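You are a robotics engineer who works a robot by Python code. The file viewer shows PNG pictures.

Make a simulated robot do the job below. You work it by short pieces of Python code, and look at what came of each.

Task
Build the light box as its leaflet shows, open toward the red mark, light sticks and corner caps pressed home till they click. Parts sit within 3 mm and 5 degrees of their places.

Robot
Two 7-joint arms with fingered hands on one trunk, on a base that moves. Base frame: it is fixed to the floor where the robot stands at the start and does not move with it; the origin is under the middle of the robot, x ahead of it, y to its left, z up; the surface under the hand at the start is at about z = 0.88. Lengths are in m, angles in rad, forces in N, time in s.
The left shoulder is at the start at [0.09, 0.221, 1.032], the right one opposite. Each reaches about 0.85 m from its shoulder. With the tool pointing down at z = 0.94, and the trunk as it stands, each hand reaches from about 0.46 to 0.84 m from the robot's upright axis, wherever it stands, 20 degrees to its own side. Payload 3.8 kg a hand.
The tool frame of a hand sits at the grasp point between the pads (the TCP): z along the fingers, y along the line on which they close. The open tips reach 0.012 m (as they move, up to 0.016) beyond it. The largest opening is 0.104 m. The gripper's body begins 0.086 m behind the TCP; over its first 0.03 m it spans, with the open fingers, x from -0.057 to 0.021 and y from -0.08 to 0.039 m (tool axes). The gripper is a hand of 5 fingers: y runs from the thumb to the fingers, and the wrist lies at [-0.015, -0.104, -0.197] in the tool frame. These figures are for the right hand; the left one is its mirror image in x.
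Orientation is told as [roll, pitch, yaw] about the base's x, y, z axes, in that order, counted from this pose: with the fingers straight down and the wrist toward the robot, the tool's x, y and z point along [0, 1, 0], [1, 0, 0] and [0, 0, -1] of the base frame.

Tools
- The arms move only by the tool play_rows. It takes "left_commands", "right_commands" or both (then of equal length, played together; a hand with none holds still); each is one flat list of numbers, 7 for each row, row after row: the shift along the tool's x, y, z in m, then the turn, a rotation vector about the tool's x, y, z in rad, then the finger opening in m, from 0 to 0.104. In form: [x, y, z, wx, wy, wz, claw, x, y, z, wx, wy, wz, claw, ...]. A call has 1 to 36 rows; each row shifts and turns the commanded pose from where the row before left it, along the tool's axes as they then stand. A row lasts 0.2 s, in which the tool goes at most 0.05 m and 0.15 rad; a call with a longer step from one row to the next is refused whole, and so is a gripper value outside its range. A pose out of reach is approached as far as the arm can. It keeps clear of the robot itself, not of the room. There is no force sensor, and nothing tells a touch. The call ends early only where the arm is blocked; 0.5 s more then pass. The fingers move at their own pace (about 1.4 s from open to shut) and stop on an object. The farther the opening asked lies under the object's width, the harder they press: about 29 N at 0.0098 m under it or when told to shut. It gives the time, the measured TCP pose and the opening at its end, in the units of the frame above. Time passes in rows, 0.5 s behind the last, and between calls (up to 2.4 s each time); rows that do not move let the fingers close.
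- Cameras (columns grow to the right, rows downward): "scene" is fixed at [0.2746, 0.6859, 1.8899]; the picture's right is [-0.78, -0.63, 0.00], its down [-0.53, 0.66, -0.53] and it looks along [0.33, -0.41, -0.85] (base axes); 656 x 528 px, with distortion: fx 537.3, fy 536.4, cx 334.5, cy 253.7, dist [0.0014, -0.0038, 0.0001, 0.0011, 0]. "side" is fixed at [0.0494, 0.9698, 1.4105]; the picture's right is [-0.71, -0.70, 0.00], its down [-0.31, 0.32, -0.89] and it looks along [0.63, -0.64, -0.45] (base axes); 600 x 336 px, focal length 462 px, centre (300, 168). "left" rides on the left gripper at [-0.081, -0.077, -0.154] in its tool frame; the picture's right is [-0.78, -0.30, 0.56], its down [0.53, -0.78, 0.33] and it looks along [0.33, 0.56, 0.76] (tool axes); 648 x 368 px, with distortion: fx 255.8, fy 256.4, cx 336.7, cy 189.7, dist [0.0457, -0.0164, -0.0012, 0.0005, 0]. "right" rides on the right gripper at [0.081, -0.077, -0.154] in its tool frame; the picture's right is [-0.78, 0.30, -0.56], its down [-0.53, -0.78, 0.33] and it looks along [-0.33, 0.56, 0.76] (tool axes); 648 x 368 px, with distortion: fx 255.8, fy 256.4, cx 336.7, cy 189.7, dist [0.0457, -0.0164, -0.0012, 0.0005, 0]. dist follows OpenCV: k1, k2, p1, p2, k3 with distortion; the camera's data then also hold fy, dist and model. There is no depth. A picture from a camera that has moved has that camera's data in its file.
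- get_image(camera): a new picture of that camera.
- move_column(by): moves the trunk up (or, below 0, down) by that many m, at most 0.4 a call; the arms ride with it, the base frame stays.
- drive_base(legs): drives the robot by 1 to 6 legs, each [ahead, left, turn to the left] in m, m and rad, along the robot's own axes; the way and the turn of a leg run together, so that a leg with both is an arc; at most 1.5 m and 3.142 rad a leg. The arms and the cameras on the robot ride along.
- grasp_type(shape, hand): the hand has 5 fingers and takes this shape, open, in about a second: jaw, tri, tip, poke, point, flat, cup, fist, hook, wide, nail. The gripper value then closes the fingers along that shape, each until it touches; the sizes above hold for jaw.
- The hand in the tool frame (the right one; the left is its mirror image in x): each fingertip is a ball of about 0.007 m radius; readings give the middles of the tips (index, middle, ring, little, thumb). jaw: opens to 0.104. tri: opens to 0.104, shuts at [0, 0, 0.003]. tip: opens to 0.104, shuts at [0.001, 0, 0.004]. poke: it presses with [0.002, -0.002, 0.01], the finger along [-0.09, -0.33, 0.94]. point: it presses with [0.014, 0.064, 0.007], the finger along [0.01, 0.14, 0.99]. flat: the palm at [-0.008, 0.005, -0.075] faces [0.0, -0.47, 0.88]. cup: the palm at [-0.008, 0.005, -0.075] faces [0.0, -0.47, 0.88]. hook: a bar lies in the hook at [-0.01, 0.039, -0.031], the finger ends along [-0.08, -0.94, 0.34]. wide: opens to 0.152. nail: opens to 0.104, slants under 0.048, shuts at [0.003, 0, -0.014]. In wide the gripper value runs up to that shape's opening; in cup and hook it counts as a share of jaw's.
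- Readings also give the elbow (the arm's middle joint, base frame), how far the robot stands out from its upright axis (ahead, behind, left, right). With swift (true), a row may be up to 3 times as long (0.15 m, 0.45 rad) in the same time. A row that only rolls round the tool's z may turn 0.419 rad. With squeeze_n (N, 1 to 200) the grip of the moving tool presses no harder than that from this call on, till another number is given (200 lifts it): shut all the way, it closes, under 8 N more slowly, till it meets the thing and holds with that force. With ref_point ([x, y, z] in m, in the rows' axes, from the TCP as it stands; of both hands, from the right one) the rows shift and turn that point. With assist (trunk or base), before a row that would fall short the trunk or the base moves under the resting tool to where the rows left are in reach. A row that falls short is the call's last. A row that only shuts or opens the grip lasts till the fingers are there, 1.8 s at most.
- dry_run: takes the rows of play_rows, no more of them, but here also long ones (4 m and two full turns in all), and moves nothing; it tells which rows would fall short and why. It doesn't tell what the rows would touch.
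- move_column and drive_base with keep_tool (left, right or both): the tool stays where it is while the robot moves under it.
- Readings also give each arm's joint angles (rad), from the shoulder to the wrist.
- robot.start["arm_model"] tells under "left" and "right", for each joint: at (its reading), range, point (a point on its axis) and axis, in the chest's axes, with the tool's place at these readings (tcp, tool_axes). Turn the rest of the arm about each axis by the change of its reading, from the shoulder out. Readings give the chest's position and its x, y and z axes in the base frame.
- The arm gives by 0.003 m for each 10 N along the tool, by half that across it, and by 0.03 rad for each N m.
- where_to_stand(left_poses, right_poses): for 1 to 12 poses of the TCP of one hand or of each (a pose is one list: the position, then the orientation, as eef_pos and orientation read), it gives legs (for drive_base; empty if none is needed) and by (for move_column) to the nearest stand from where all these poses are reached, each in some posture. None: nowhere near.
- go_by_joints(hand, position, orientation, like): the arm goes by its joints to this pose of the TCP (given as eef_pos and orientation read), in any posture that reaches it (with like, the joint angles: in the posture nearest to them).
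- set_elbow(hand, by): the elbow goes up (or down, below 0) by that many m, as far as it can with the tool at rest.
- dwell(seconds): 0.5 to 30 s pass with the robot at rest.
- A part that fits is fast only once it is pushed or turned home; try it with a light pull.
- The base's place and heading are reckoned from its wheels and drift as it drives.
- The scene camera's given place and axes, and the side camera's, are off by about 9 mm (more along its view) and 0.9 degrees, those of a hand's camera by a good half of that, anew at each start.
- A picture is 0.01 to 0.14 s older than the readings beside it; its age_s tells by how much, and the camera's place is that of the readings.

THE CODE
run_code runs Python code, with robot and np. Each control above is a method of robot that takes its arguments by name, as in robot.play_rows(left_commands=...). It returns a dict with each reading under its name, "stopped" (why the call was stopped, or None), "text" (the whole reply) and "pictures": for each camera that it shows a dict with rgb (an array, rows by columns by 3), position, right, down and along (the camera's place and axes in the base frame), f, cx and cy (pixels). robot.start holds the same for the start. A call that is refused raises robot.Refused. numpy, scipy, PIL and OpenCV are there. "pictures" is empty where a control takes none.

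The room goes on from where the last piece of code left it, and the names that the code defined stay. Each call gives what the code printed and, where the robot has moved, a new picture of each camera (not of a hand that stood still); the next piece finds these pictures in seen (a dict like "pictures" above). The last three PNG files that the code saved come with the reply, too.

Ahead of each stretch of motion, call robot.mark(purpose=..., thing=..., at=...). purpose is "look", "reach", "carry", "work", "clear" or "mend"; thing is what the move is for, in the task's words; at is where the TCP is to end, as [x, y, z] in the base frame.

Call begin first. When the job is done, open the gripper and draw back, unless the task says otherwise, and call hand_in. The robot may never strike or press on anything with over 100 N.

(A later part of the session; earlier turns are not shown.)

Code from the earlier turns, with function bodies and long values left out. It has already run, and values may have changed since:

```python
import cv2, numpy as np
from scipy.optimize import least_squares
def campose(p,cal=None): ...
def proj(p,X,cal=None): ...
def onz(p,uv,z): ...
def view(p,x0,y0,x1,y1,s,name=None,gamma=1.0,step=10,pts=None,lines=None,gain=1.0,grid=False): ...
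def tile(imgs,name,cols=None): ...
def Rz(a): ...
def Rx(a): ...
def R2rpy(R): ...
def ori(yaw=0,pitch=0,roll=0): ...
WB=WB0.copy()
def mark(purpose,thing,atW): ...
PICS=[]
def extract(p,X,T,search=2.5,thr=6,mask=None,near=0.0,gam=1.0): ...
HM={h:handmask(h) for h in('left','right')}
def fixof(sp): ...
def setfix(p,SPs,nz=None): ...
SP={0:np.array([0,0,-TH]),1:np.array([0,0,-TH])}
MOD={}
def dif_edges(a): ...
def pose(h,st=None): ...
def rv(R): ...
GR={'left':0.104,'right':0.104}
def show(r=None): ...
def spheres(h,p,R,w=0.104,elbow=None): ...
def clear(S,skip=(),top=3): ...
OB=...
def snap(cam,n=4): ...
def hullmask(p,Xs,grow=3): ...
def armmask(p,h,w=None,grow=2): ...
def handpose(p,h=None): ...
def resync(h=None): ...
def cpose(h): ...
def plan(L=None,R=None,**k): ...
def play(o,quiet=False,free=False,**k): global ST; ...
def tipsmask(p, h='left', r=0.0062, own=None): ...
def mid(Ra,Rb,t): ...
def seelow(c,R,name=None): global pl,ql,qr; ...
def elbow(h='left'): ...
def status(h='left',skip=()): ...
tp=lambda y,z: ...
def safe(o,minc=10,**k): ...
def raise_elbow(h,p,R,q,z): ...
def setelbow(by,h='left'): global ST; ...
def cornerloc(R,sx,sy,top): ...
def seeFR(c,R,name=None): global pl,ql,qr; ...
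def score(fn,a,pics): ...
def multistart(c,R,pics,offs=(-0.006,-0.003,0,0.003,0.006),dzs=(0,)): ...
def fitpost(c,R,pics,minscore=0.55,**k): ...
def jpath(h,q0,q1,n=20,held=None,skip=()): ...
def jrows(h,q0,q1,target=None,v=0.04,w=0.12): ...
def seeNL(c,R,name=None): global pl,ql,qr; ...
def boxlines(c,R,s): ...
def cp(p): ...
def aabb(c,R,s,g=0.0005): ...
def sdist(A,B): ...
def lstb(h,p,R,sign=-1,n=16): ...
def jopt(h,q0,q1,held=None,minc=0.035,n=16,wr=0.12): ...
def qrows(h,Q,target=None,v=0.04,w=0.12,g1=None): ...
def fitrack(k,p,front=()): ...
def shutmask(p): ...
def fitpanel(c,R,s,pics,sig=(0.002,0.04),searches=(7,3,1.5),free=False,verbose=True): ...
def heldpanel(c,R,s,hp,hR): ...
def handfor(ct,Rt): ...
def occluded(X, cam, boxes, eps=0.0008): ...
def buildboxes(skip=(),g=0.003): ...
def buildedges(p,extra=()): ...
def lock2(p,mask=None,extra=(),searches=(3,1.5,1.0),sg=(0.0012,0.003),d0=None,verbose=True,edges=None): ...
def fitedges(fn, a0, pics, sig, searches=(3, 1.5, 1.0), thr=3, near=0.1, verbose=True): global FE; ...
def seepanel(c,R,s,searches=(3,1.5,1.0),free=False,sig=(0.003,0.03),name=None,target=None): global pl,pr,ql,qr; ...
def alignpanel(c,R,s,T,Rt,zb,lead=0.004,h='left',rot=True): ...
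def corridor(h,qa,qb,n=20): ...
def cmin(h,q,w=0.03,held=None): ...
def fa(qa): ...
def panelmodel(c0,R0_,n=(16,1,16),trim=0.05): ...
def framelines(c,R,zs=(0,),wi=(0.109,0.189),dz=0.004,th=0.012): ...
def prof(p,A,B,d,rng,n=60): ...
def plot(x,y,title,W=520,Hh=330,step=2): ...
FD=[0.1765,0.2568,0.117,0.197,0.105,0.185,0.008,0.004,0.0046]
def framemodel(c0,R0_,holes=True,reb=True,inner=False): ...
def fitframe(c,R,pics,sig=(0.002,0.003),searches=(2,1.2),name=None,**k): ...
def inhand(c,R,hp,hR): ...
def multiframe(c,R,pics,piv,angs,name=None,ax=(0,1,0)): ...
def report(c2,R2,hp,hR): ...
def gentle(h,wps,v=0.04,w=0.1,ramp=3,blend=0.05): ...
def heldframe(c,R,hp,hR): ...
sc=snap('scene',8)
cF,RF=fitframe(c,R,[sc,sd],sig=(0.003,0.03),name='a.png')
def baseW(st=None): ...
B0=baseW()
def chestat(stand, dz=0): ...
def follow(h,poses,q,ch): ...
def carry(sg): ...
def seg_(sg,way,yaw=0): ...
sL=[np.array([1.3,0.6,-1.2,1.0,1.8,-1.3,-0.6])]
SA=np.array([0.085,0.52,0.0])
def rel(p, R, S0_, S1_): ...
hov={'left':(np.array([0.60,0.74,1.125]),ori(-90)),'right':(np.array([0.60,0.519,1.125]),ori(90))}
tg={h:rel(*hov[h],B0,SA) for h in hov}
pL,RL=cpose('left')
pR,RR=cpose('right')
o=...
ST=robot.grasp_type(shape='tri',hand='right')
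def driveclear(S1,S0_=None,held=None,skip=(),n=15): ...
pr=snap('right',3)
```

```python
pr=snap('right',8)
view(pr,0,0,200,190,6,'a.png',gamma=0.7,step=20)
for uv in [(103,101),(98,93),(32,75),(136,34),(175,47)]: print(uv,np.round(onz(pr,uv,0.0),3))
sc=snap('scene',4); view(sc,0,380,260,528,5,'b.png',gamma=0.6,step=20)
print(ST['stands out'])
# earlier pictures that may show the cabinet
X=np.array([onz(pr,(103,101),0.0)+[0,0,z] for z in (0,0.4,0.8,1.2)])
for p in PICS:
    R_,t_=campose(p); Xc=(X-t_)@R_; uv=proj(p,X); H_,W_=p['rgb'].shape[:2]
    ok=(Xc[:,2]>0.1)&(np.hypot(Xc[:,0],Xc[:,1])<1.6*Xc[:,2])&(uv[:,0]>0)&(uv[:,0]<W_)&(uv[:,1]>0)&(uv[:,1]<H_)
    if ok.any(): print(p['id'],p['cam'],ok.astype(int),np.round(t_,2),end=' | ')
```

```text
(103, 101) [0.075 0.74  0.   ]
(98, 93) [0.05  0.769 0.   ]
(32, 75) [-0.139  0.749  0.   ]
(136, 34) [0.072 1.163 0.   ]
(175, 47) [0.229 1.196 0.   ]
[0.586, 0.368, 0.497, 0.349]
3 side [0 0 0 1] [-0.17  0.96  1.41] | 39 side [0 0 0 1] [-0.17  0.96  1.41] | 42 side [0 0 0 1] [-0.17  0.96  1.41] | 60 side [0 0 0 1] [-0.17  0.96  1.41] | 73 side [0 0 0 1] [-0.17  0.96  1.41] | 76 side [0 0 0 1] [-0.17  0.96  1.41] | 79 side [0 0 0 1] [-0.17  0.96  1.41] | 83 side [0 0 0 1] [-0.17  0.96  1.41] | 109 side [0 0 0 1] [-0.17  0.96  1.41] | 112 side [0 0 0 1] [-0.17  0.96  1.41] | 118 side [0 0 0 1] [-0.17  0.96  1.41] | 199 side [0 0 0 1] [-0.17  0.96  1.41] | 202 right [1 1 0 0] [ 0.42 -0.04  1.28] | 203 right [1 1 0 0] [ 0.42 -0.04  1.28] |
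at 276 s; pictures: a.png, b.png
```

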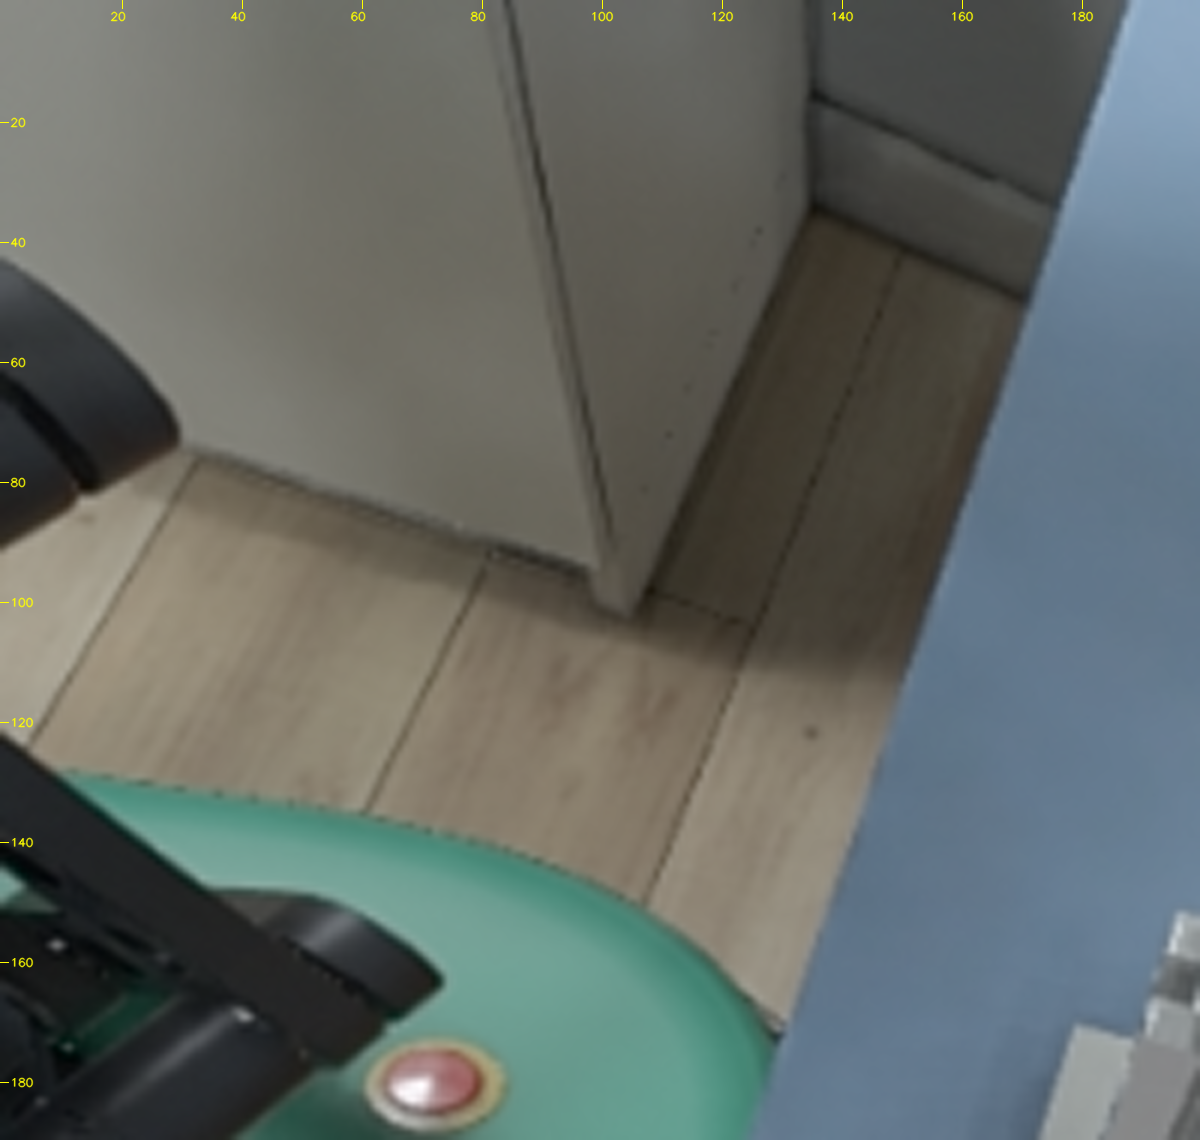

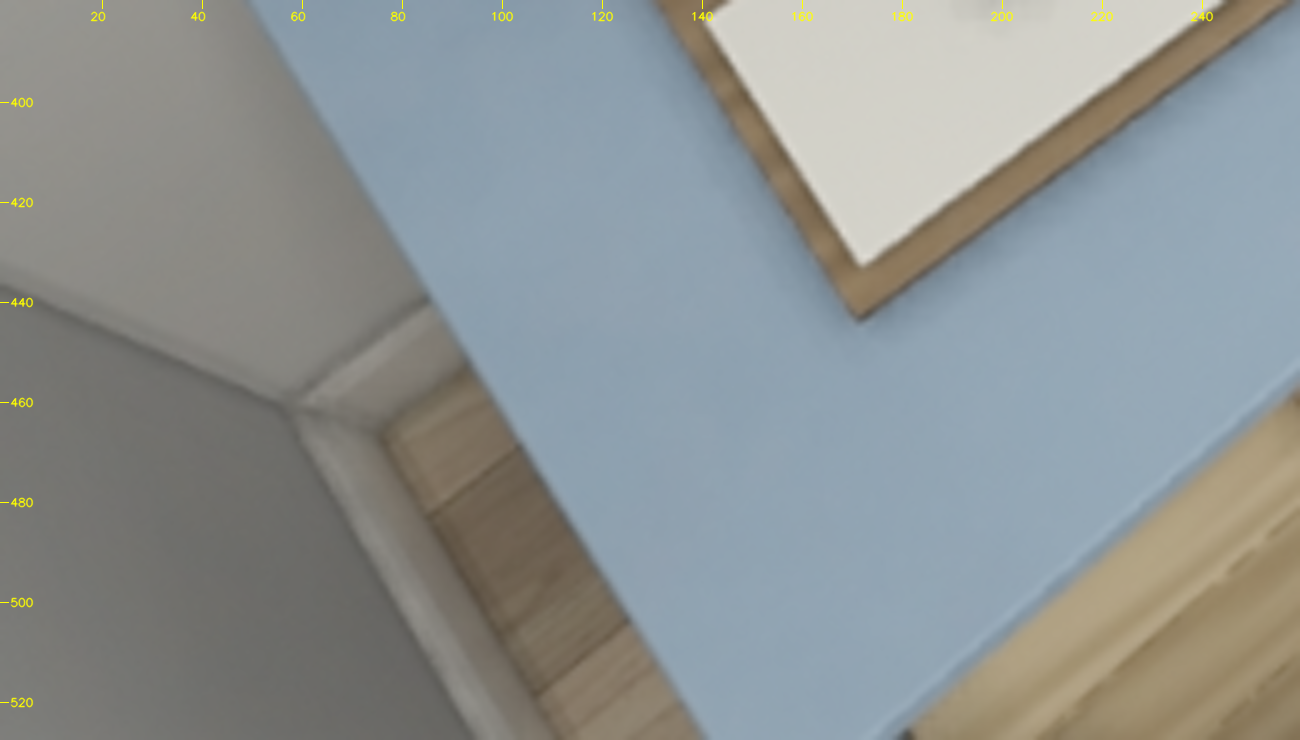

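```python
B0=baseW()
def brel(X): return np.round((Rz(-B0[2])@(X-[B0[0],B0[1],0]))[:2],3)
for z in (0.1,0.2): print(z,[brel(onz(pr,uv,z)).tolist() for uv in [(10,128),(40,131),(70,137),(95,146),(115,158),(128,171)]])
view(sc,370,370,656,528,4.5,'a.png',gamma=0.6,step=20,lines=[np.array([Rz(B0[2])@np.array([x,y,0])+[B0[0],B0[1],0.15] for x,y in [(0.25,-0.2),(0.25,0.2),(0.2,0.3),(0.08,0.3),(-0.1,0.22),(-0.3,0.1)]])])
for z in (0.1,0.2): print(z,[brel(onz(sc,uv,z)).tolist() for uv in [(382,450),(395,478),(410,492),(425,510),(443,527)]])
OB['cab']=(-1.0,0.09,0.725,1.2,0,1.15)
for dz in (-0.05,-0.08,-0.11):
  for x,y,hd in ((0.09,0.38,0),(0.09,0.40,0),(0.10,0.40,0),(0.10,0.40,2),(0.10,0.42,0)):
    ch=chestat((x,y,np.radians(hd)),dz); s_=''
    for h,sg in(('left',1),('right',-1)):
        m,q,el=follow(h,seg_(sg,[(0.56,0.5,1.11),(0.668,0.6295,1.0),(0.668,0.6295,0.902)]),sL[0].copy(),ch); s_+=' %s %.2f %s'%(h,m,np.round(q,1) if m>0 else '')+(' el %s'%np.round(el[-1],2) if m>0 else '')
    print('pick',dz,x,y,hd,s_)
  ch=chestat((0.05,0.16,0),dz); s_=''
  for h,sg in(('left',1),('right',-1)):
        m,q,el=follow(h,seg_(sg,[(0.52,0.26,1.11),(0.514,-0.048,1.105),(0.514,-0.048,1.063)]),sL[0].copy(),ch); s_+=' %s %.2f %s el %s'%(h,m,np.round(q,1),np.round(el[-1],2))
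  print('place',s_)
```

```text
0.1 [[-0.204, 0.233], [-0.149, 0.271], [-0.083, 0.302], [-0.014, 0.316], [0.056, 0.313], [0.116, 0.293]]
0.2 [[-0.15, 0.206], [-0.1, 0.241], [-0.039, 0.269], [0.024, 0.283], [0.088, 0.279], [0.143, 0.261]]
0.1 [[0.156, 0.276], [0.065, 0.27], [0.013, 0.242], [-0.049, 0.219], [-0.109, 0.188]]
0.2 [[0.14, 0.291], [0.055, 0.285], [0.005, 0.259], [-0.052, 0.238], [-0.109, 0.208]]
pick -0.05 0.09 0.38 0  left 0.27 [ 1.4  0.6 -1.1  0.5  1.8 -1.6 -1.8] el [0.37 0.75 1.14] right 0.15 [ 1.4 -0.3 -1.2  0.3  1.7 -1.2 -1.2] el [0.39 0.26 1.14]
pick -0.05 0.09 0.4 0  left 0.30 [ 1.3  0.7 -1.1  0.6  1.9 -1.6 -1.7] el [0.36 0.78 1.13] right 0.28 [ 1.4 -0.1 -1.3  0.5  1.7 -1.2 -1.1] el [0.4  0.24 1.13]
pick -0.05 0.1 0.4 0  left 0.32 [ 1.3  0.7 -1.1  0.7  1.9 -1.6 -1.7] el [0.36 0.8  1.13] right 0.35 [ 1.4 -0.1 -1.3  0.7  1.7 -1.1 -1. ] el [0.41 0.23 1.12]
pick -0.05 0.1 0.4 2  left 0.31 [ 1.3  0.6 -1.1  0.6  1.9 -1.6 -1.7] el [0.36 0.79 1.13] right 0.43 [ 1.4  0.  -1.3  0.8  1.7 -1.1 -1. ] el [0.42 0.21 1.12]
pick -0.05 0.1 0.42 0  left 0.35 [ 1.3  0.7 -1.1  0.8  1.9 -1.5 -1.6] el [0.36 0.82 1.13] right 0.43 [ 1.4  0.  -1.3  0.8  1.7 -1.1 -1. ] el [0.42 0.22 1.12]
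place  left 0.42 [ 1.5  0.3 -1.2  1.5  1.7 -1.3 -0.4] el [0.37 0.44 1.17] right 0.28 [ 1.3  1.2 -1.   1.5  2.  -1.6 -1.2] el [ 0.22 -0.32  1.17]
pick -0.08 0.09 0.38 0  left 0.23 [ 1.4  0.7 -1.1  0.7  1.8 -1.6 -1.7] el [0.36 0.78 1.11] right 0.28 [ 1.5 -0.1 -1.3  0.6  1.7 -1.2 -1. ] el [0.41 0.23 1.11]
pick -0.08 0.09 0.4 0  left 0.26 [ 1.4  0.7 -1.1  0.8  1.9 -1.6 -1.6] el [0.36 0.8  1.11] right 0.36 [ 1.4 -0.  -1.3  0.7  1.7 -1.2 -1. ] el [0.42 0.22 1.11]
pick -0.08 0.1 0.4 0  left 0.28 [ 1.3  0.8 -1.1  0.9  1.9 -1.6 -1.6] el [0.36 0.81 1.1 ] right 0.41 [ 1.4  0.  -1.3  0.8  1.7 -1.2 -0.9] el [0.43 0.21 1.1 ]
pick -0.08 0.1 0.4 2  left 0.27 [ 1.4  0.7 -1.1  0.8  1.9 -1.6 -1.6] el [0.36 0.81 1.11] right 0.48 [ 1.4  0.1 -1.3  0.9  1.7 -1.2 -0.9] el [0.43 0.2  1.1 ]
pick -0.08 0.1 0.42 0  left 0.31 [ 1.3  0.8 -1.1  0.9  1.9 -1.6 -1.5] el [0.35 0.84 1.1 ] right 0.48 [ 1.4  0.1 -1.3  0.9  1.7 -1.2 -0.9] el [0.43 0.21 1.1 ]
place  left 0.36 [ 1.6  0.3 -1.2  1.5  1.7 -1.3 -0.4] el [0.38 0.44 1.16] right 0.21 [ 1.4  1.2 -0.9  1.5  2.1 -1.7 -1.1] el [ 0.23 -0.32  1.15]
pick -0.11 0.09 0.38 0  left 0.18 [ 1.4  0.8 -1.   0.8  1.9 -1.7 -1.6] el [0.36 0.79 1.09] right 0.32 [ 1.5 -0.1 -1.3  0.7  1.7 -1.2 -0.9] el [0.43 0.21 1.09]
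pick -0.11 0.09 0.4 0  left 0.22 [ 1.4  0.8 -1.1  0.9  1.9 -1.6 -1.5] el [0.36 0.82 1.08] right 0.39 [ 1.5  0.  -1.3  0.8  1.7 -1.2 -0.9] el [0.43 0.21 1.08]
pick -0.11 0.1 0.4 0  left 0.23 [ 1.4  0.8 -1.   1.   1.9 -1.6 -1.5] el [0.35 0.83 1.08] right 0.43 [ 1.5  0.  -1.3  0.9  1.7 -1.2 -0.8] el [0.44 0.2  1.08]
pick -0.11 0.1 0.4 2  left 0.22 [ 1.4  0.8 -1.1  0.9  1.9 -1.6 -1.5] el [0.36 0.82 1.08] right 0.50 [ 1.5  0.1 -1.3  1.   1.7 -1.2 -0.8] el [0.45 0.19 1.08]
pick -0.11 0.1 0.42 0  left 0.26 [ 1.4  0.8 -1.   1.   1.9 -1.6 -1.4] el [0.35 0.85 1.08] right 0.48 [ 1.5  0.1 -1.3  1.   1.7 -1.2 -0.8] el [0.44 0.2  1.08]
place  left 0.30 [ 1.7  0.3 -1.2  1.5  1.8 -1.3 -0.4] el [0.39 0.44 1.14] right 0.15 [ 1.5  1.2 -0.9  1.5  2.1 -1.8 -1.1] el [ 0.24 -0.32  1.12]
at 276 s; pictures: a.png
```

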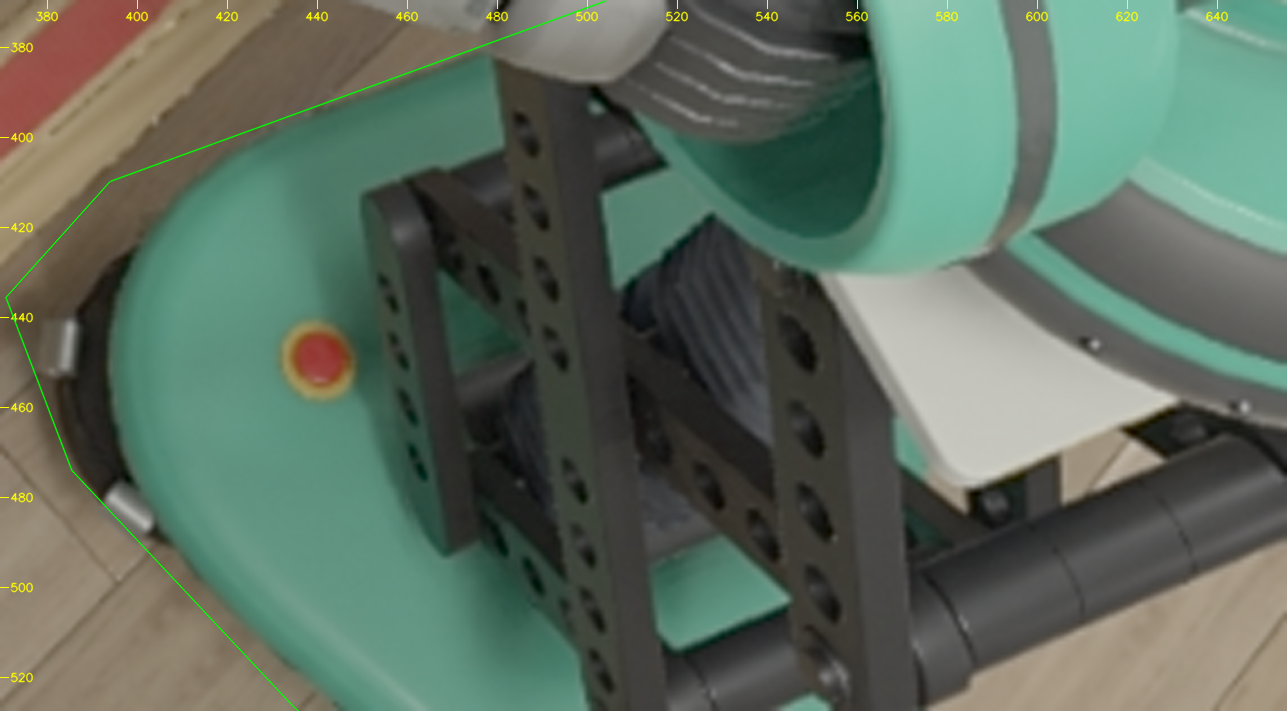

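```python
for z in (0.05,0.15,0.3): print(z,[np.round(onz(sc,uv,z)[:2],3).tolist() for uv in [(372,420),(400,403),(425,378)]])
SA=np.array([0.098,0.408,0.0])
c1=driveclear(np.array([B0[0],B0[1],0.0])); c2_=driveclear(SA)
if min(c1,c2_)>25:
    mark('mend','black frame',(0.613,0.63,1.125))
    ST=robot.drive_base(legs=[[0,0,float(-B0[2])],[float(SA[0]-B0[0]),float(SA[1]-B0[1]),0]]); print(ST['stopped'],baseW())
    STAND=2; SP[2]=SP[1].copy(); resync(); show(); status('left'); status('right')
```

```text
0.05 [[0.382, 0.341], [0.365, 0.229], [0.374, 0.101]]
0.15 [[0.368, 0.362], [0.351, 0.256], [0.36, 0.135]]
0.3 [[0.346, 0.394], [0.331, 0.297], [0.339, 0.187]]
[(39, 'pFL', 20, 'right', 0.14), (39, 'pFL', 20, 'right', 0.21), (39, 'pFL', 20, 'right', 0.29)]
[(19, 'pNL', 37, 'right', 0.86), (21, 'pNL', 37, 'right', 0.93), (24, 'pNL', 37, 'right', 0.79)]
at 276 s; pictures: none, as the robot has not moved
```

```python
mark('mend','black frame',(0.613,0.63,1.125))
setelbow(0.06,'right')
S1_=np.array([B0[0],B0[1],0.0])
def driveclear2(stands,**k):
    S0_=baseW(); out=[]; prev=S0_
    for S1 in stands:
        for t in np.linspace(0,1,15):
            S=prev+(S1-prev)*t; M=Rz(S[2]-S0_[2]); f=lambda X:(X-[S0_[0],S0_[1],0])@M.T+[S[0],S[1],0]
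            for h in('left','right'):
                Sp=spheres(h,*pose(h),ST[h+'_grip_width'],elbow(h)); Sp[:,:3]=f(Sp[:,:3]); out.append(clear(Sp,(),1)[0]+(h,round(float(t),2)))
            if k.get('held') is not None: Hs=np.array(k['held'],float).copy(); Hs[:,:3]=f(Hs[:,:3]); out.append(clear(Hs,(),1)[0]+('held',round(float(t),2)))
        prev=S1
    print(sorted(out)[:3]); return sorted(out)[0][0]
if driveclear2([S1_,SA])>30:
    ST=robot.drive_base(legs=[[0,0,float(-B0[2])],[float(SA[0]-B0[0]),float(SA[1]-B0[1]),0]]); print(ST['stopped'],baseW())
    STAND=2; SP[2]=SP[1].copy(); resync(); show(); status('left'); status('right')
```

```text
elbow [ 0.222 -0.21   1.212] q [ 1.44  0.41 -1.07  1.32  1.72 -1.44 -0.7 ] clear [(48, 'pFL', 20), (62, 'wb', 20), (62, 'wl', 10), (89, 'pNL', 10)]
off [ 0.6 -1.  -1.1]
[(38, 'pFL', 20, 'right', 0.21), (38, 'pFL', 20, 'right', 0.29), (39, 'pFL', 20, 'right', 0.14)]
None [0.1003 0.4048 0.0064]
t 280.6 stopped None
 left p [ 618.9  630.7 1123.3] rpy [ -0.1  -0.3 -90. ] w 48.9 q [ 1.64  0.89 -1.38  1.31  2.12 -1.49 -1.11]
 right p [ 614.8  406.8 1122.7] rpy [ 0.1  0.2 90.2] w 49.7 q [ 1.44  0.41 -1.07  1.32  1.72 -1.44 -0.7 ] 
 chest [0.1695, 0.3787, 1.2527] base [0.1864, 0.3713, -0.216]
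elbow [0.326 0.837 1.261] q [ 1.64  0.89 -1.38  1.31  2.12 -1.49 -1.11] clear [(183, 'cab', 37), (207, 'frame', 30), (214, 'st1', 10), (220, 'knob', 30)]
elbow [0.399 0.092 1.213] q [ 1.44  0.41 -1.07  1.32  1.72 -1.44 -0.7 ] clear [(64, 'pNL', 37), (87, 'wl', 37), (131, 'st1', 10), (138, 'st2', 30)]
at 281 s; pictures: scene, right, left, side
```

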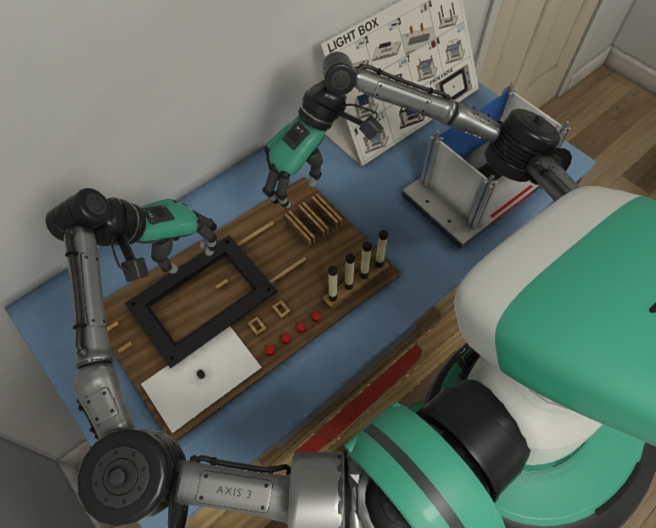

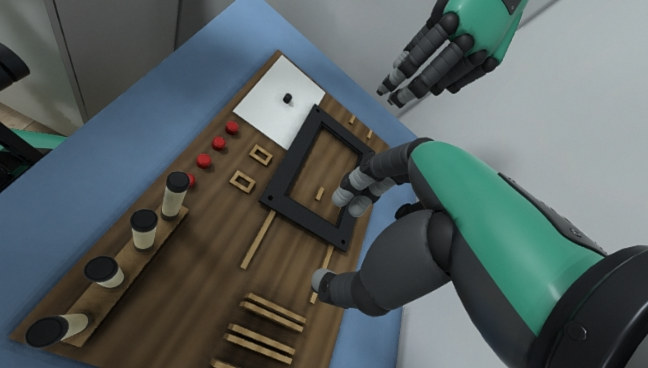

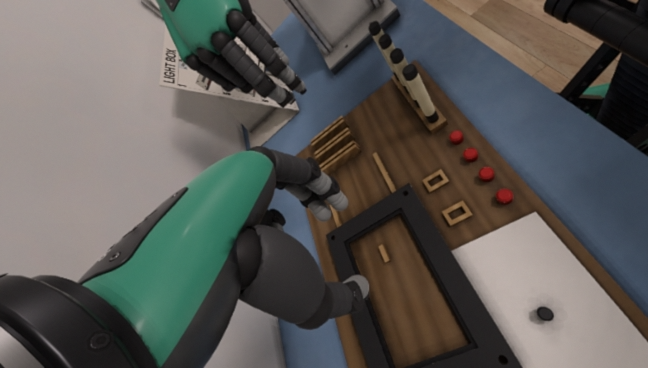

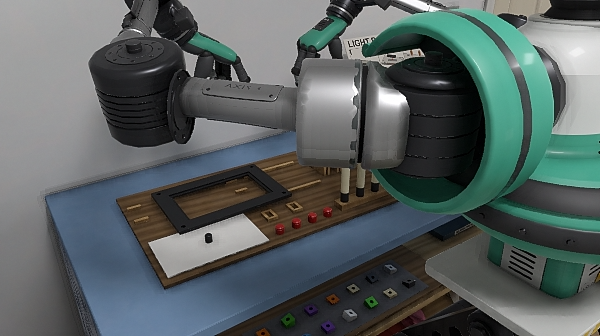

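```python
pl=snap('left',6); pr=snap('right',6); PT_L=pl; PT_R=pr
def trayedges(p,extra=()):
    X,T=framemodel(cF,RF)(np.array([*cF,0,0,0,*FD]),p); X2,T2=dif_edges(MOD['dif'][1]); k=~occluded(X2,campose(p)[1],[(cF-[0,0,0.004],RF,np.array([0.185,0.265,0.012]))])
    return np.vstack([X,X2[k]]),np.vstack([T,T2[k]])
def restand(pics,edges,searches=(8,5,2.5,1.2),masks=None):
    global WB
    sp0=SP[STAND].copy(); x=np.zeros(3+6*len(pics)); sg=np.array([0.01,0.01,0.01]+([0.001]*3+[0.0025]*3)*len(pics)); E=[edges(p) for p in pics]
    def app(x):
        SP[STAND]=sp0+x[:3]
        for i,p in enumerate(pics): setfix(p,SP,x[3+6*i:9+6*i])
    for s_ in searches:
        app(x); ob=[extract(p,X,T,s_,4,near=0.02,mask=m) for p,(X,T),m in zip(pics,E,masks)]
        def f(x):
            app(x); return np.concatenate([np.sum((proj(p,X[I])-U)*N,1)/0.3/max(1,np.sqrt(len(I)/60)) for p,(X,T),(I,U,N,G) in zip(pics,E,ob)]+[x/sg])
        x=least_squares(f,x,loss='cauchy',f_scale=max(1,s_/1.5),x_scale=1e-3).x
    app(x); WB=fixof(SP[STAND]); print('stand change',np.round(x[:3]*1000,1),'noise',np.round(x[3:]*1000,1),'n',[len(o[0]) for o in ob],'med',[round(float(np.median(np.abs(np.sum((proj(p,X[I])-U)*N,1)))),2) for p,(X,T),(I,U,N,G) in zip(pics,E,ob)])
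restand([pl,pr],trayedges,masks=[HM['left']|hullmask(pl,tipsmask(pl,r=0.01),2),HM['right']|hullmask(pr,tipsmask(pr,h='right',r=0.01),2)])
tile([view(pl,310,160,648,368,3,gamma=0.6,pts=trayedges(pl)[0][::2],step=20),view(pr,200,40,400,260,3,gamma=0.6,pts=trayedges(pr)[0][::2],step=20)],'a.png'); print(baseW())
```

```text
stand change [ 1.5 -1.5  0.4] noise [ 0.3 -0.3 -0.5  1.1  1.6  0.6 -0.3  0.3  0.4  4.5  3.   0.3] n [137, 170] med [0.14, 0.12]
[0.1017 0.4034 0.0067]
at 281 s; pictures: none, as the robot has not moved
```

```python
print(ST['left_fingertips'],ST['right_fingertips'])
resync()
def railgrasp(c,R,h,tilt=1.2,depth=0.0050):
    sg=1 if h=='left' else -1; Rg=R@ori(-90*sg); Rg=Rg@Rx(np.radians(tilt))
    p=c+R@np.array([0,sg*0.11045,-depth]); return p-Rg@np.array([0,-0.0012,0.0037]),Rg
G={h:railgrasp(cF,RF,h) for h in('left','right')}
for h in G: print(h,np.round(G[h][0],4),np.round(G[h][1][:,1],3))
o=plan(L=[(G['left'][0]+[-0.012,0,0.17],G['left'][1],0.05)],R=[(G['right'][0]+[-0.012,0,0.17],G['right'][1],0.05)]); ok=safe(o)
if ok:
    mark('mend','black frame',G['left'][0]); play(o,free=True); status('left'); status('right')
```

```text
[[-0.0089, 0.0316, 0.0039], [0.0079, 0.0323, 0.0049], [0.0253, -0.0068, -0.0546], [0.0373, -0.0086, -0.0623], [0.0, -0.0332, 0.0033]] [[0.0093, 0.0319, 0.0038], [-0.0091, 0.0325, 0.0037], [-0.025, -0.0068, -0.0546], [-0.0372, -0.008, -0.0627], [0.0001, -0.0322, 0.0036]]
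left [0.6669 0.7386 0.9002] [ 0.011 -1.    -0.009]
right [0.6692 0.5203 0.9028] [-0.011  0.999 -0.033]
left n 5 bad [] margin 0.41 end q [ 1.57  0.83 -1.4   0.89  2.1  -1.6  -1.48] elbow [0.34 0.83 1.24] zmin 1.24 clear [(154, 'frame', 10, 4), (161, 'frame', 10, 3), (174, 'frame', 10, 2)]
right n 5 bad [] margin 0.37 end q [ 1.49 -0.03 -1.16  0.77  1.63 -1.34 -0.86] elbow [0.41 0.22 1.23] zmin 1.21 clear [(66, 'pNL', 37, 0), (74, 'pNL', 37, 1), (90, 'pNL', 37, 2)]
dry 5 rows: every row is in reach
left miss mm [-1.2 -3.9  0.8] deg [0.28 0.31 0.04] w 48.9 q [ 1.58  0.84 -1.41  0.9   2.1  -1.6  -1.47] t 282.9
right miss mm [ 0.3 -1.7  3. ] deg [ 0.34  0.03 -0.1 ] w 49.7 q [ 1.51 -0.03 -1.19  0.76  1.67 -1.33 -0.86] t 282.9
elbow [0.337 0.821 1.247] q [ 1.58  0.84 -1.41  0.9   2.1  -1.6  -1.47] clear [(155, 'frame', 10), (172, 'tray', 10), (176, 'dif', 10), (179, 'table', 10)]
elbow [0.41  0.221 1.228] q [ 1.51 -0.03 -1.19  0.76  1.67 -1.33 -0.86] clear [(132, 'pNL', 37), (149, 'st4', 37), (154, 'wl', 37), (159, 'frame', 10)]
at 283 s; pictures: scene, right, left, side
```

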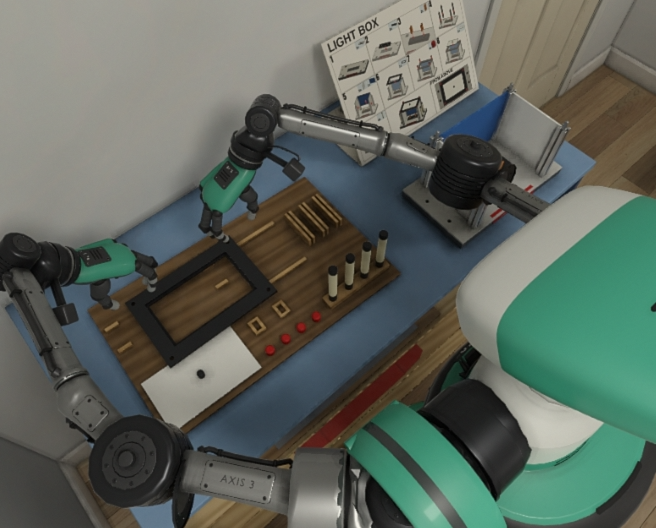

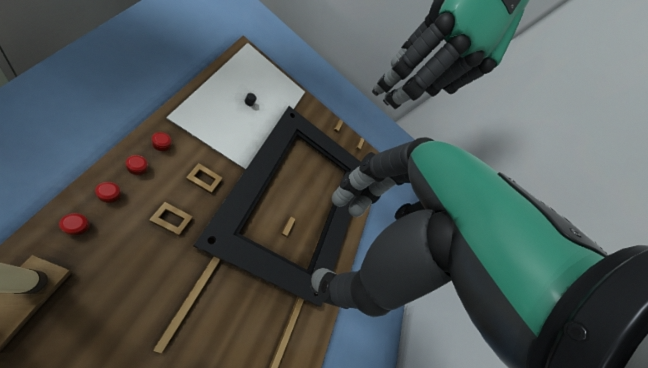

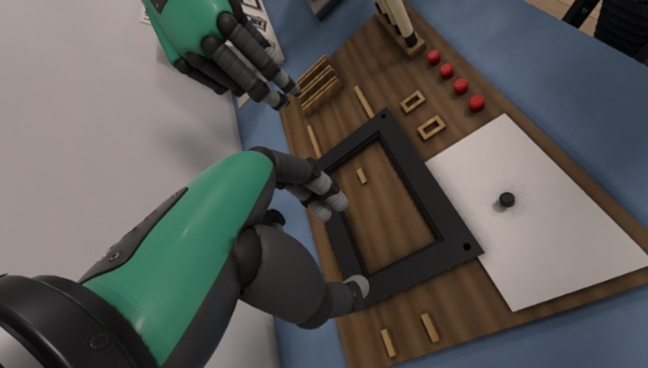

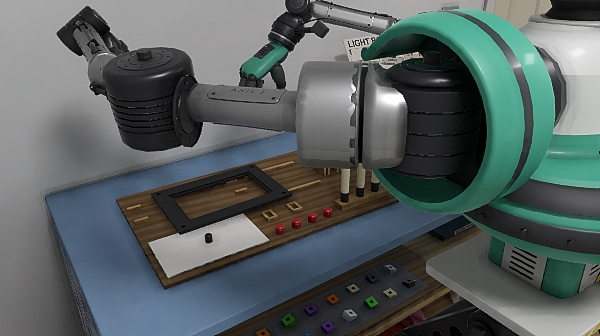

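```python
ST=robot.move_column(by=-0.05); print(ST['stopped']); resync(); show()
o=plan(L=[(G['left'][0]+[0,0,0.022],G['left'][1],0.048,0.03)],R=[(G['right'][0]+[0,0,0.022],G['right'][1],0.048,0.03)])
if safe(o,skip=('frame','tray','table')): play(o,free=True); status('left'); status('right')
def handmaskc(p):
    h=p['cam']; o_='right' if h=='left' else 'left'
    return HM[h]|hullmask(p,tipsmask(p,h=h,r=0.0095),2)|armmask(p,o_)
def frameinhand(h,c,R,sig=(0.002,0.01),searches=(3,2,1.2),name=None):
    p=snap(h,5); p['mask']=handmaskc(p); c2,R2=fitframe(c,R,[p],sig=sig,searches=searches,name=name); hp,hR=handpose(p)
    tips=(np.array(ST[h+'_fingertips'])[[0,1,4]]@hR.T+hp-c2)@R2; print(h,'tips in frame',np.round(tips*1000,1).tolist(),'rot',np.round(np.degrees(rv(R2)),2))
    return dict(p=p,c=c2,R=R2,hp=hp,hR=hR,tips=tips)
FI={h:frameinhand(h,cF,RF,name=n) for h,n in(('left','a.png'),('right','b.png'))}
```

```text
None
t 284.2 stopped None
 left p [ 653.   736.2 1021.3] rpy [  0.3   0.8 -89.3] w 48.9 q [ 1.23  0.72 -0.57  1.    1.55 -1.86 -1.37]
 right p [ 658.7  518.5 1025.9] rpy [-0.3  1.5 90.5] w 49.7 q [ 1.35 -0.12 -0.73  0.87  1.17 -1.53 -0.83] 
 chest [0.1795, 0.3749, 1.2002] base [0.1862, 0.3709, -0.216]
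left n 5 bad [] margin 0.17 end q [ 1.14  0.65 -0.61  0.82  1.5  -1.71 -1.56] elbow [0.35 0.79 1.1 ] zmin 1.10 clear [(68, 'dif', 10, 4), (71, 'dif', 10, 3), (83, 'dif', 10, 2)]
right n 5 bad [] margin 0.24 end q [ 1.25 -0.16 -0.77  0.69  1.14 -1.37 -1.  ] elbow [0.4  0.25 1.1 ] zmin 1.10 clear [(41, 'st4', 37, 4), (42, 'st4', 37, 3), (45, 'st4', 37, 2)]
dry 5 rows: every row is in reach
left miss mm [-1.6  0.  -0.2] deg [-0.17 -0.15 -0.02] w 47.7 q [ 1.13  0.66 -0.61  0.84  1.5  -1.71 -1.56] t 285.9
right miss mm [-1.3 -1.7 -0.6] deg [-0.35 -0.21 -0.03] w 47.9 q [ 1.36 -0.06 -1.15  0.72  1.52 -1.23 -0.95] t 285.9
elbow [0.352 0.796 1.101] q [ 1.13  0.66 -0.61  0.84  1.5  -1.71 -1.56] clear [(6, 'frame', 10), (23, 'tray', 10), (30, 'table', 10), (66, 'dif', 10)]
elbow [0.413 0.229 1.123] q [ 1.36 -0.06 -1.15  0.72  1.52 -1.23 -0.95] clear [(7, 'frame', 10), (24, 'tray', 10), (31, 'table', 10), (58, 'st4', 37)]
fit [667.8 629.9 902.5  -5.1   1.2   1.3 176.5 256.8 117.  197.  105.  185.    8.    4.    4.6] sd [0.1 0.2 0.3 2.  1.7 0.7 0.  0.  0.  0.  0.  0.  0.  0.  0. ] n [126] med [0.13]
left tips in frame [[-11.0, 81.2, 16.8], [7.2, 80.0, 16.9], [-1.9, 143.6, 20.0]] rot [-0.97 -0.3   0.69]
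fit [668.6 628.4 902.2   2.3  -1.    0.2 176.5 256.8 117.  197.  105.  185.    8.    4.    4.6] sd [0.1 0.3 0.4 2.5 1.8 0.7 0.  0.  0.  0.  0.  0.  0.  0.  0. ] n [124] med [0.12]
right tips in frame [[-11.1, -78.2, 16.3], [7.3, -77.5, 15.9], [-1.9, -142.3, 18.5]] rot [-0.55 -0.43  0.63]
at 286 s; pictures: scene, right, left, side, a.png, b.png
```

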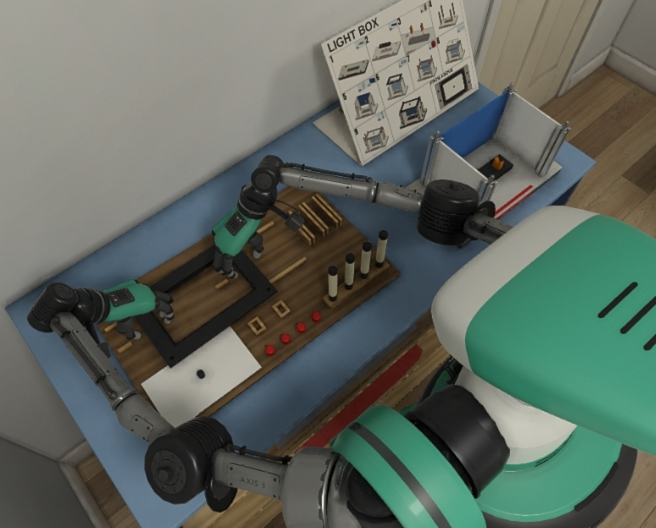

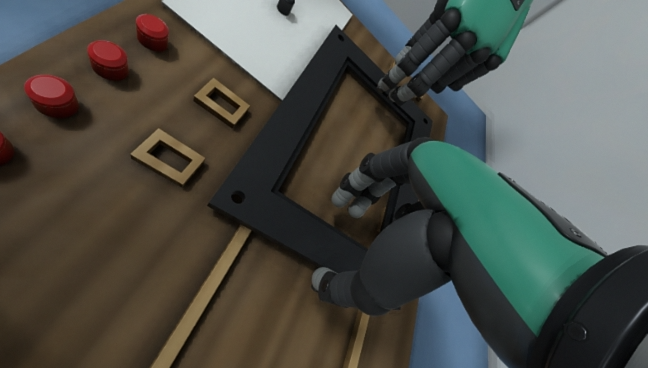

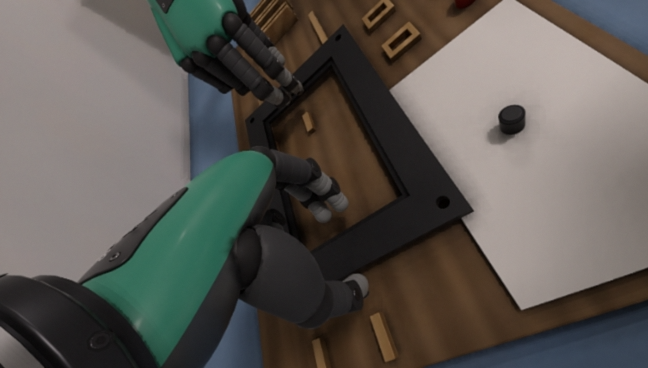

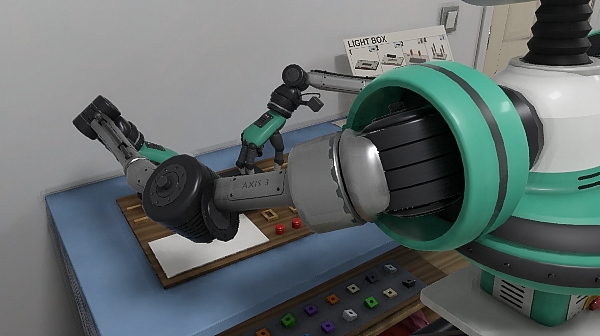

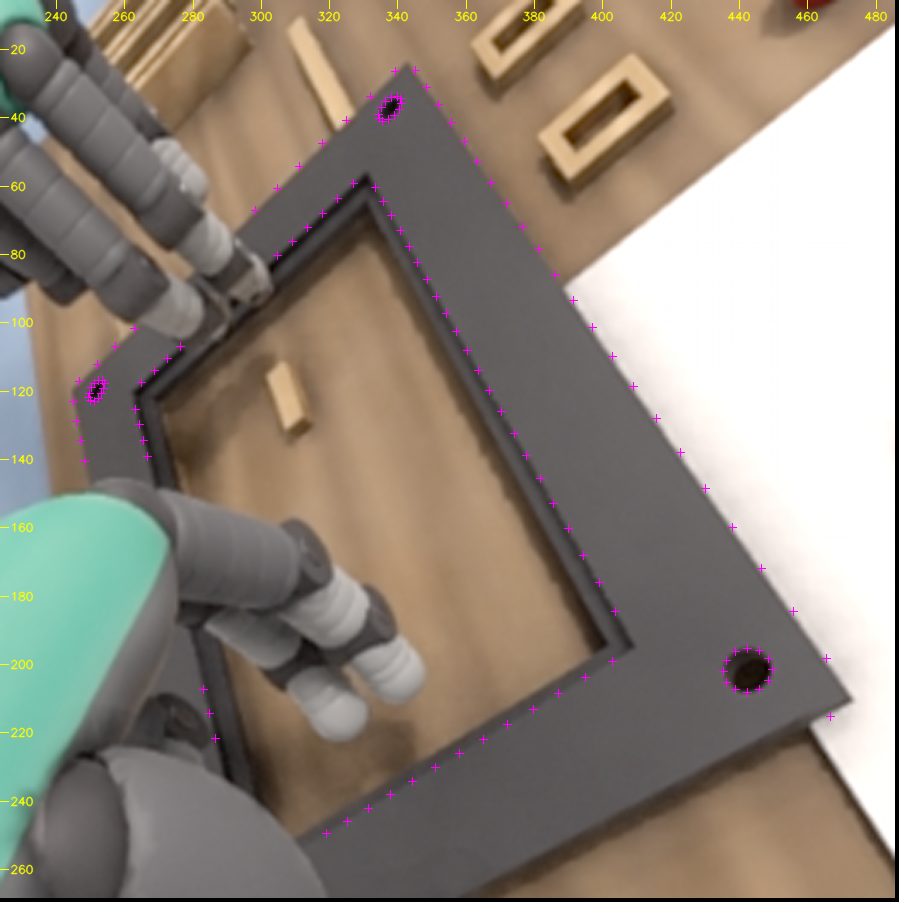

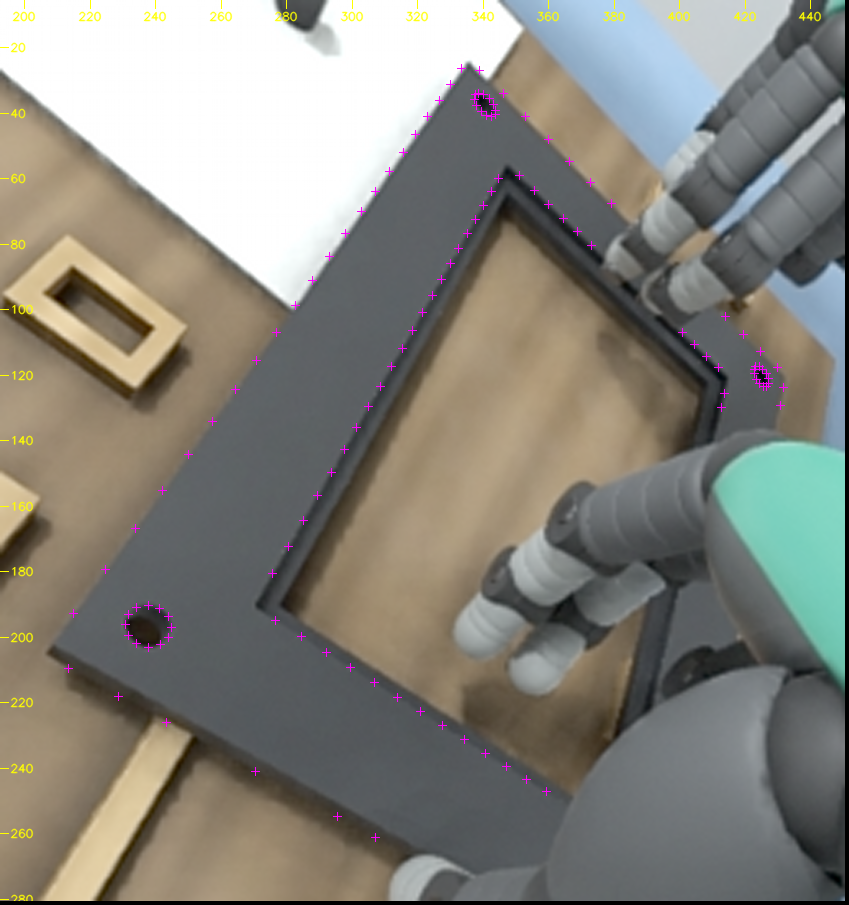

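```python
def both(dL,dR,fr=(1.0,),g=None,**k):
    o={}
    for h,d in(('left',dL),('right',dR)):
        p,R=cpose(h); o[h]=[(p+np.array(d)*f,R,GR[h] if g is None else g) for f in fr]
    return play(o,**k)
both(RF@[0.0019,-0.001,-0.0225],RF@[0.0019,0.0,-0.0226],fr=(0.3,0.65,0.9,1.0),g=0.046)
FI={h:frameinhand(h,FI[h]['c'],FI[h]['R']) for h in('left','right')}
tile([view(FI['left']['p'],280,160,420,320,5,gamma=0.6),view(FI['right']['p'],270,160,410,320,5,gamma=0.6)],'a.png')
```

```text
left miss mm [ 0.1 -0.   0.8] deg [-0.13 -0.11  0.1 ] w 45.8 q [ 1.12  0.64 -0.62  0.78  1.49 -1.68 -1.6 ] t 287.0
right miss mm [-1.   1.8  0.3] deg [-0.15 -0.21 -0.14] w 45.9 q [ 1.37 -0.08 -1.24  0.64  1.62 -1.18 -1.01] t 287.0
fit [668.2 628.9 901.4  -2.6  -0.7  -1.9 176.5 256.8 117.  197.  105.  185.    8.    4.    4.6] sd [0.1 0.3 0.3 2.2 1.6 0.7 0.  0.  0.  0.  0.  0.  0.  0.  0. ] n [125] med [0.12]
left tips in frame [[-9.3, 79.8, -3.5], [9.2, 80.0, -3.2], [0.0, 141.3, -1.6]] rot [-1.12 -0.34  0.58]
fit [666.6 628.5 902.4  -0.6   1.5   2.1 176.5 256.8 117.  197.  105.  185.    8.    4.    4.6] sd [0.1 0.3 0.3 2.1 1.5 0.7 0.  0.  0.  0.  0.  0.  0.  0.  0. ] n [123] med [0.09]
right tips in frame [[-8.4, -78.4, -5.4], [9.8, -78.8, -5.4], [0.0, -139.1, -3.3]] rot [-0.59 -0.34  0.75]
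at 287 s; pictures: scene, right, left, side, a.png
```

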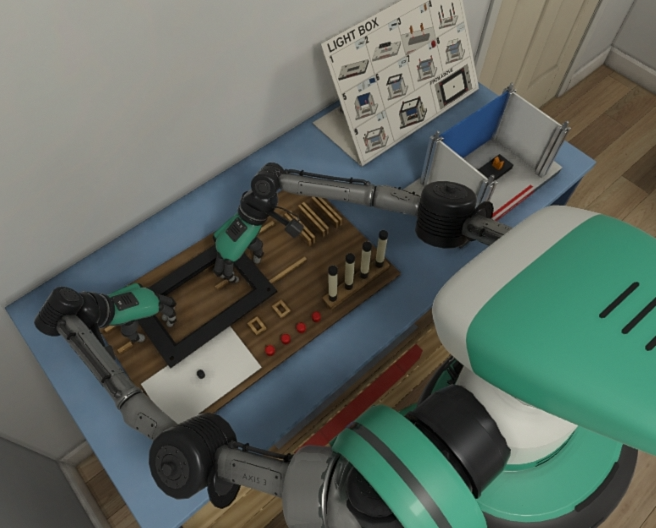

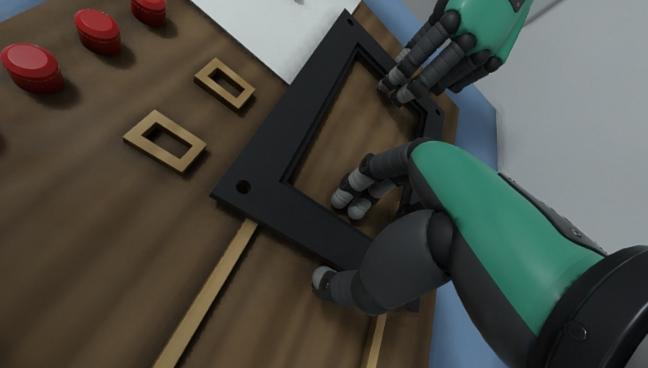

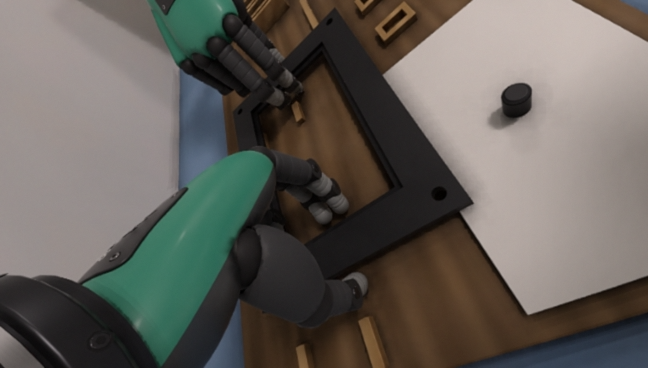

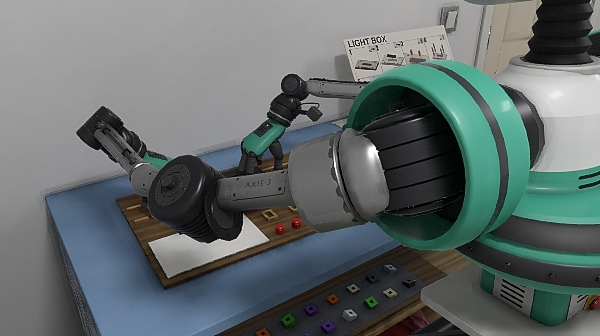

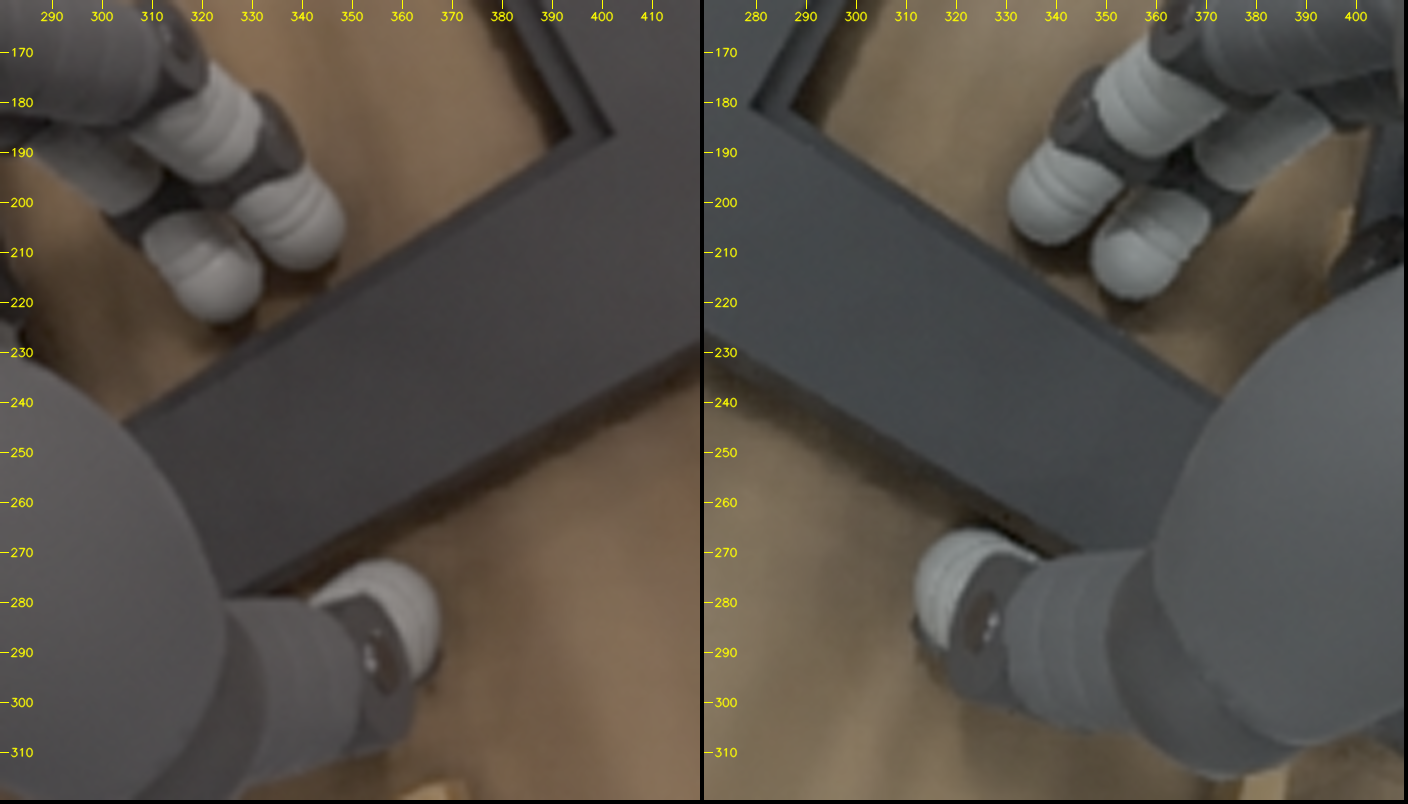

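```python
both([0,0,-0.0022],[-0.0005,-0.0008,-0.0014])
FI={h:frameinhand(h,FI[h]['c'],FI[h]['R']) for h in('left','right')}
print(ST['left_fingertips'],ST['right_fingertips'])
for h in FI: print(h,np.round((FI[h]['hp']-FI[h]['c'])@FI[h]['R']*1000,1))
```

```text
left miss mm [0.3 0.3 2.7] deg [-0.53 -0.17  0.1 ] w 45.8 q [ 1.13  0.64 -0.62  0.78  1.49 -1.68 -1.6 ] t 287.5
right miss mm [-1.2  1.5  1.7] deg [ 0.08 -0.27 -0.08] w 46.9 q [ 1.39 -0.07 -1.3   0.65  1.68 -1.15 -1.01] t 287.5
fit [668.9 628.4 901.9   0.1   1.4   2.5 176.5 256.8 117.  197.  105.  185.    8.    4.    4.6] sd [0.1 0.3 0.3 2.2 1.6 0.7 0.  0.  0.  0.  0.  0.  0.  0.  0. ] n [125] med [0.12]
left tips in frame [[-9.1, 80.0, -3.5], [9.4, 80.2, -3.2], [0.3, 141.5, -1.7]] rot [-1.12 -0.26  0.73]
fit [667.8 628.8 902.8   1.3  -1.7  -0.2 176.5 256.8 117.  197.  105.  185.    8.    4.    4.6] sd [0.1 0.3 0.3 2.  1.5 0.7 0.  0.  0.  0.  0.  0.  0.  0.  0. ] n [122] med [0.09]
right tips in frame [[-8.6, -78.8, -6.2], [9.1, -77.9, -6.4], [-0.2, -139.6, -4.4]] rot [-0.51 -0.44  0.74]
[[-0.0095, 0.0308, 0.0037], [0.009, 0.0306, 0.0035], [0.0253, -0.0068, -0.0546], [0.036, -0.0091, -0.062], [-0.0001, -0.0307, 0.0034]] [[0.0085, 0.0304, 0.0038], [-0.0092, 0.0313, 0.004], [-0.025, -0.0068, -0.0546], [-0.0372, -0.008, -0.0627], [0.0, -0.0304, 0.0034]]
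left [  0.4 110.7   1. ]
right [  -0.2 -109.1   -1.7]
at 288 s; pictures: scene, side
```

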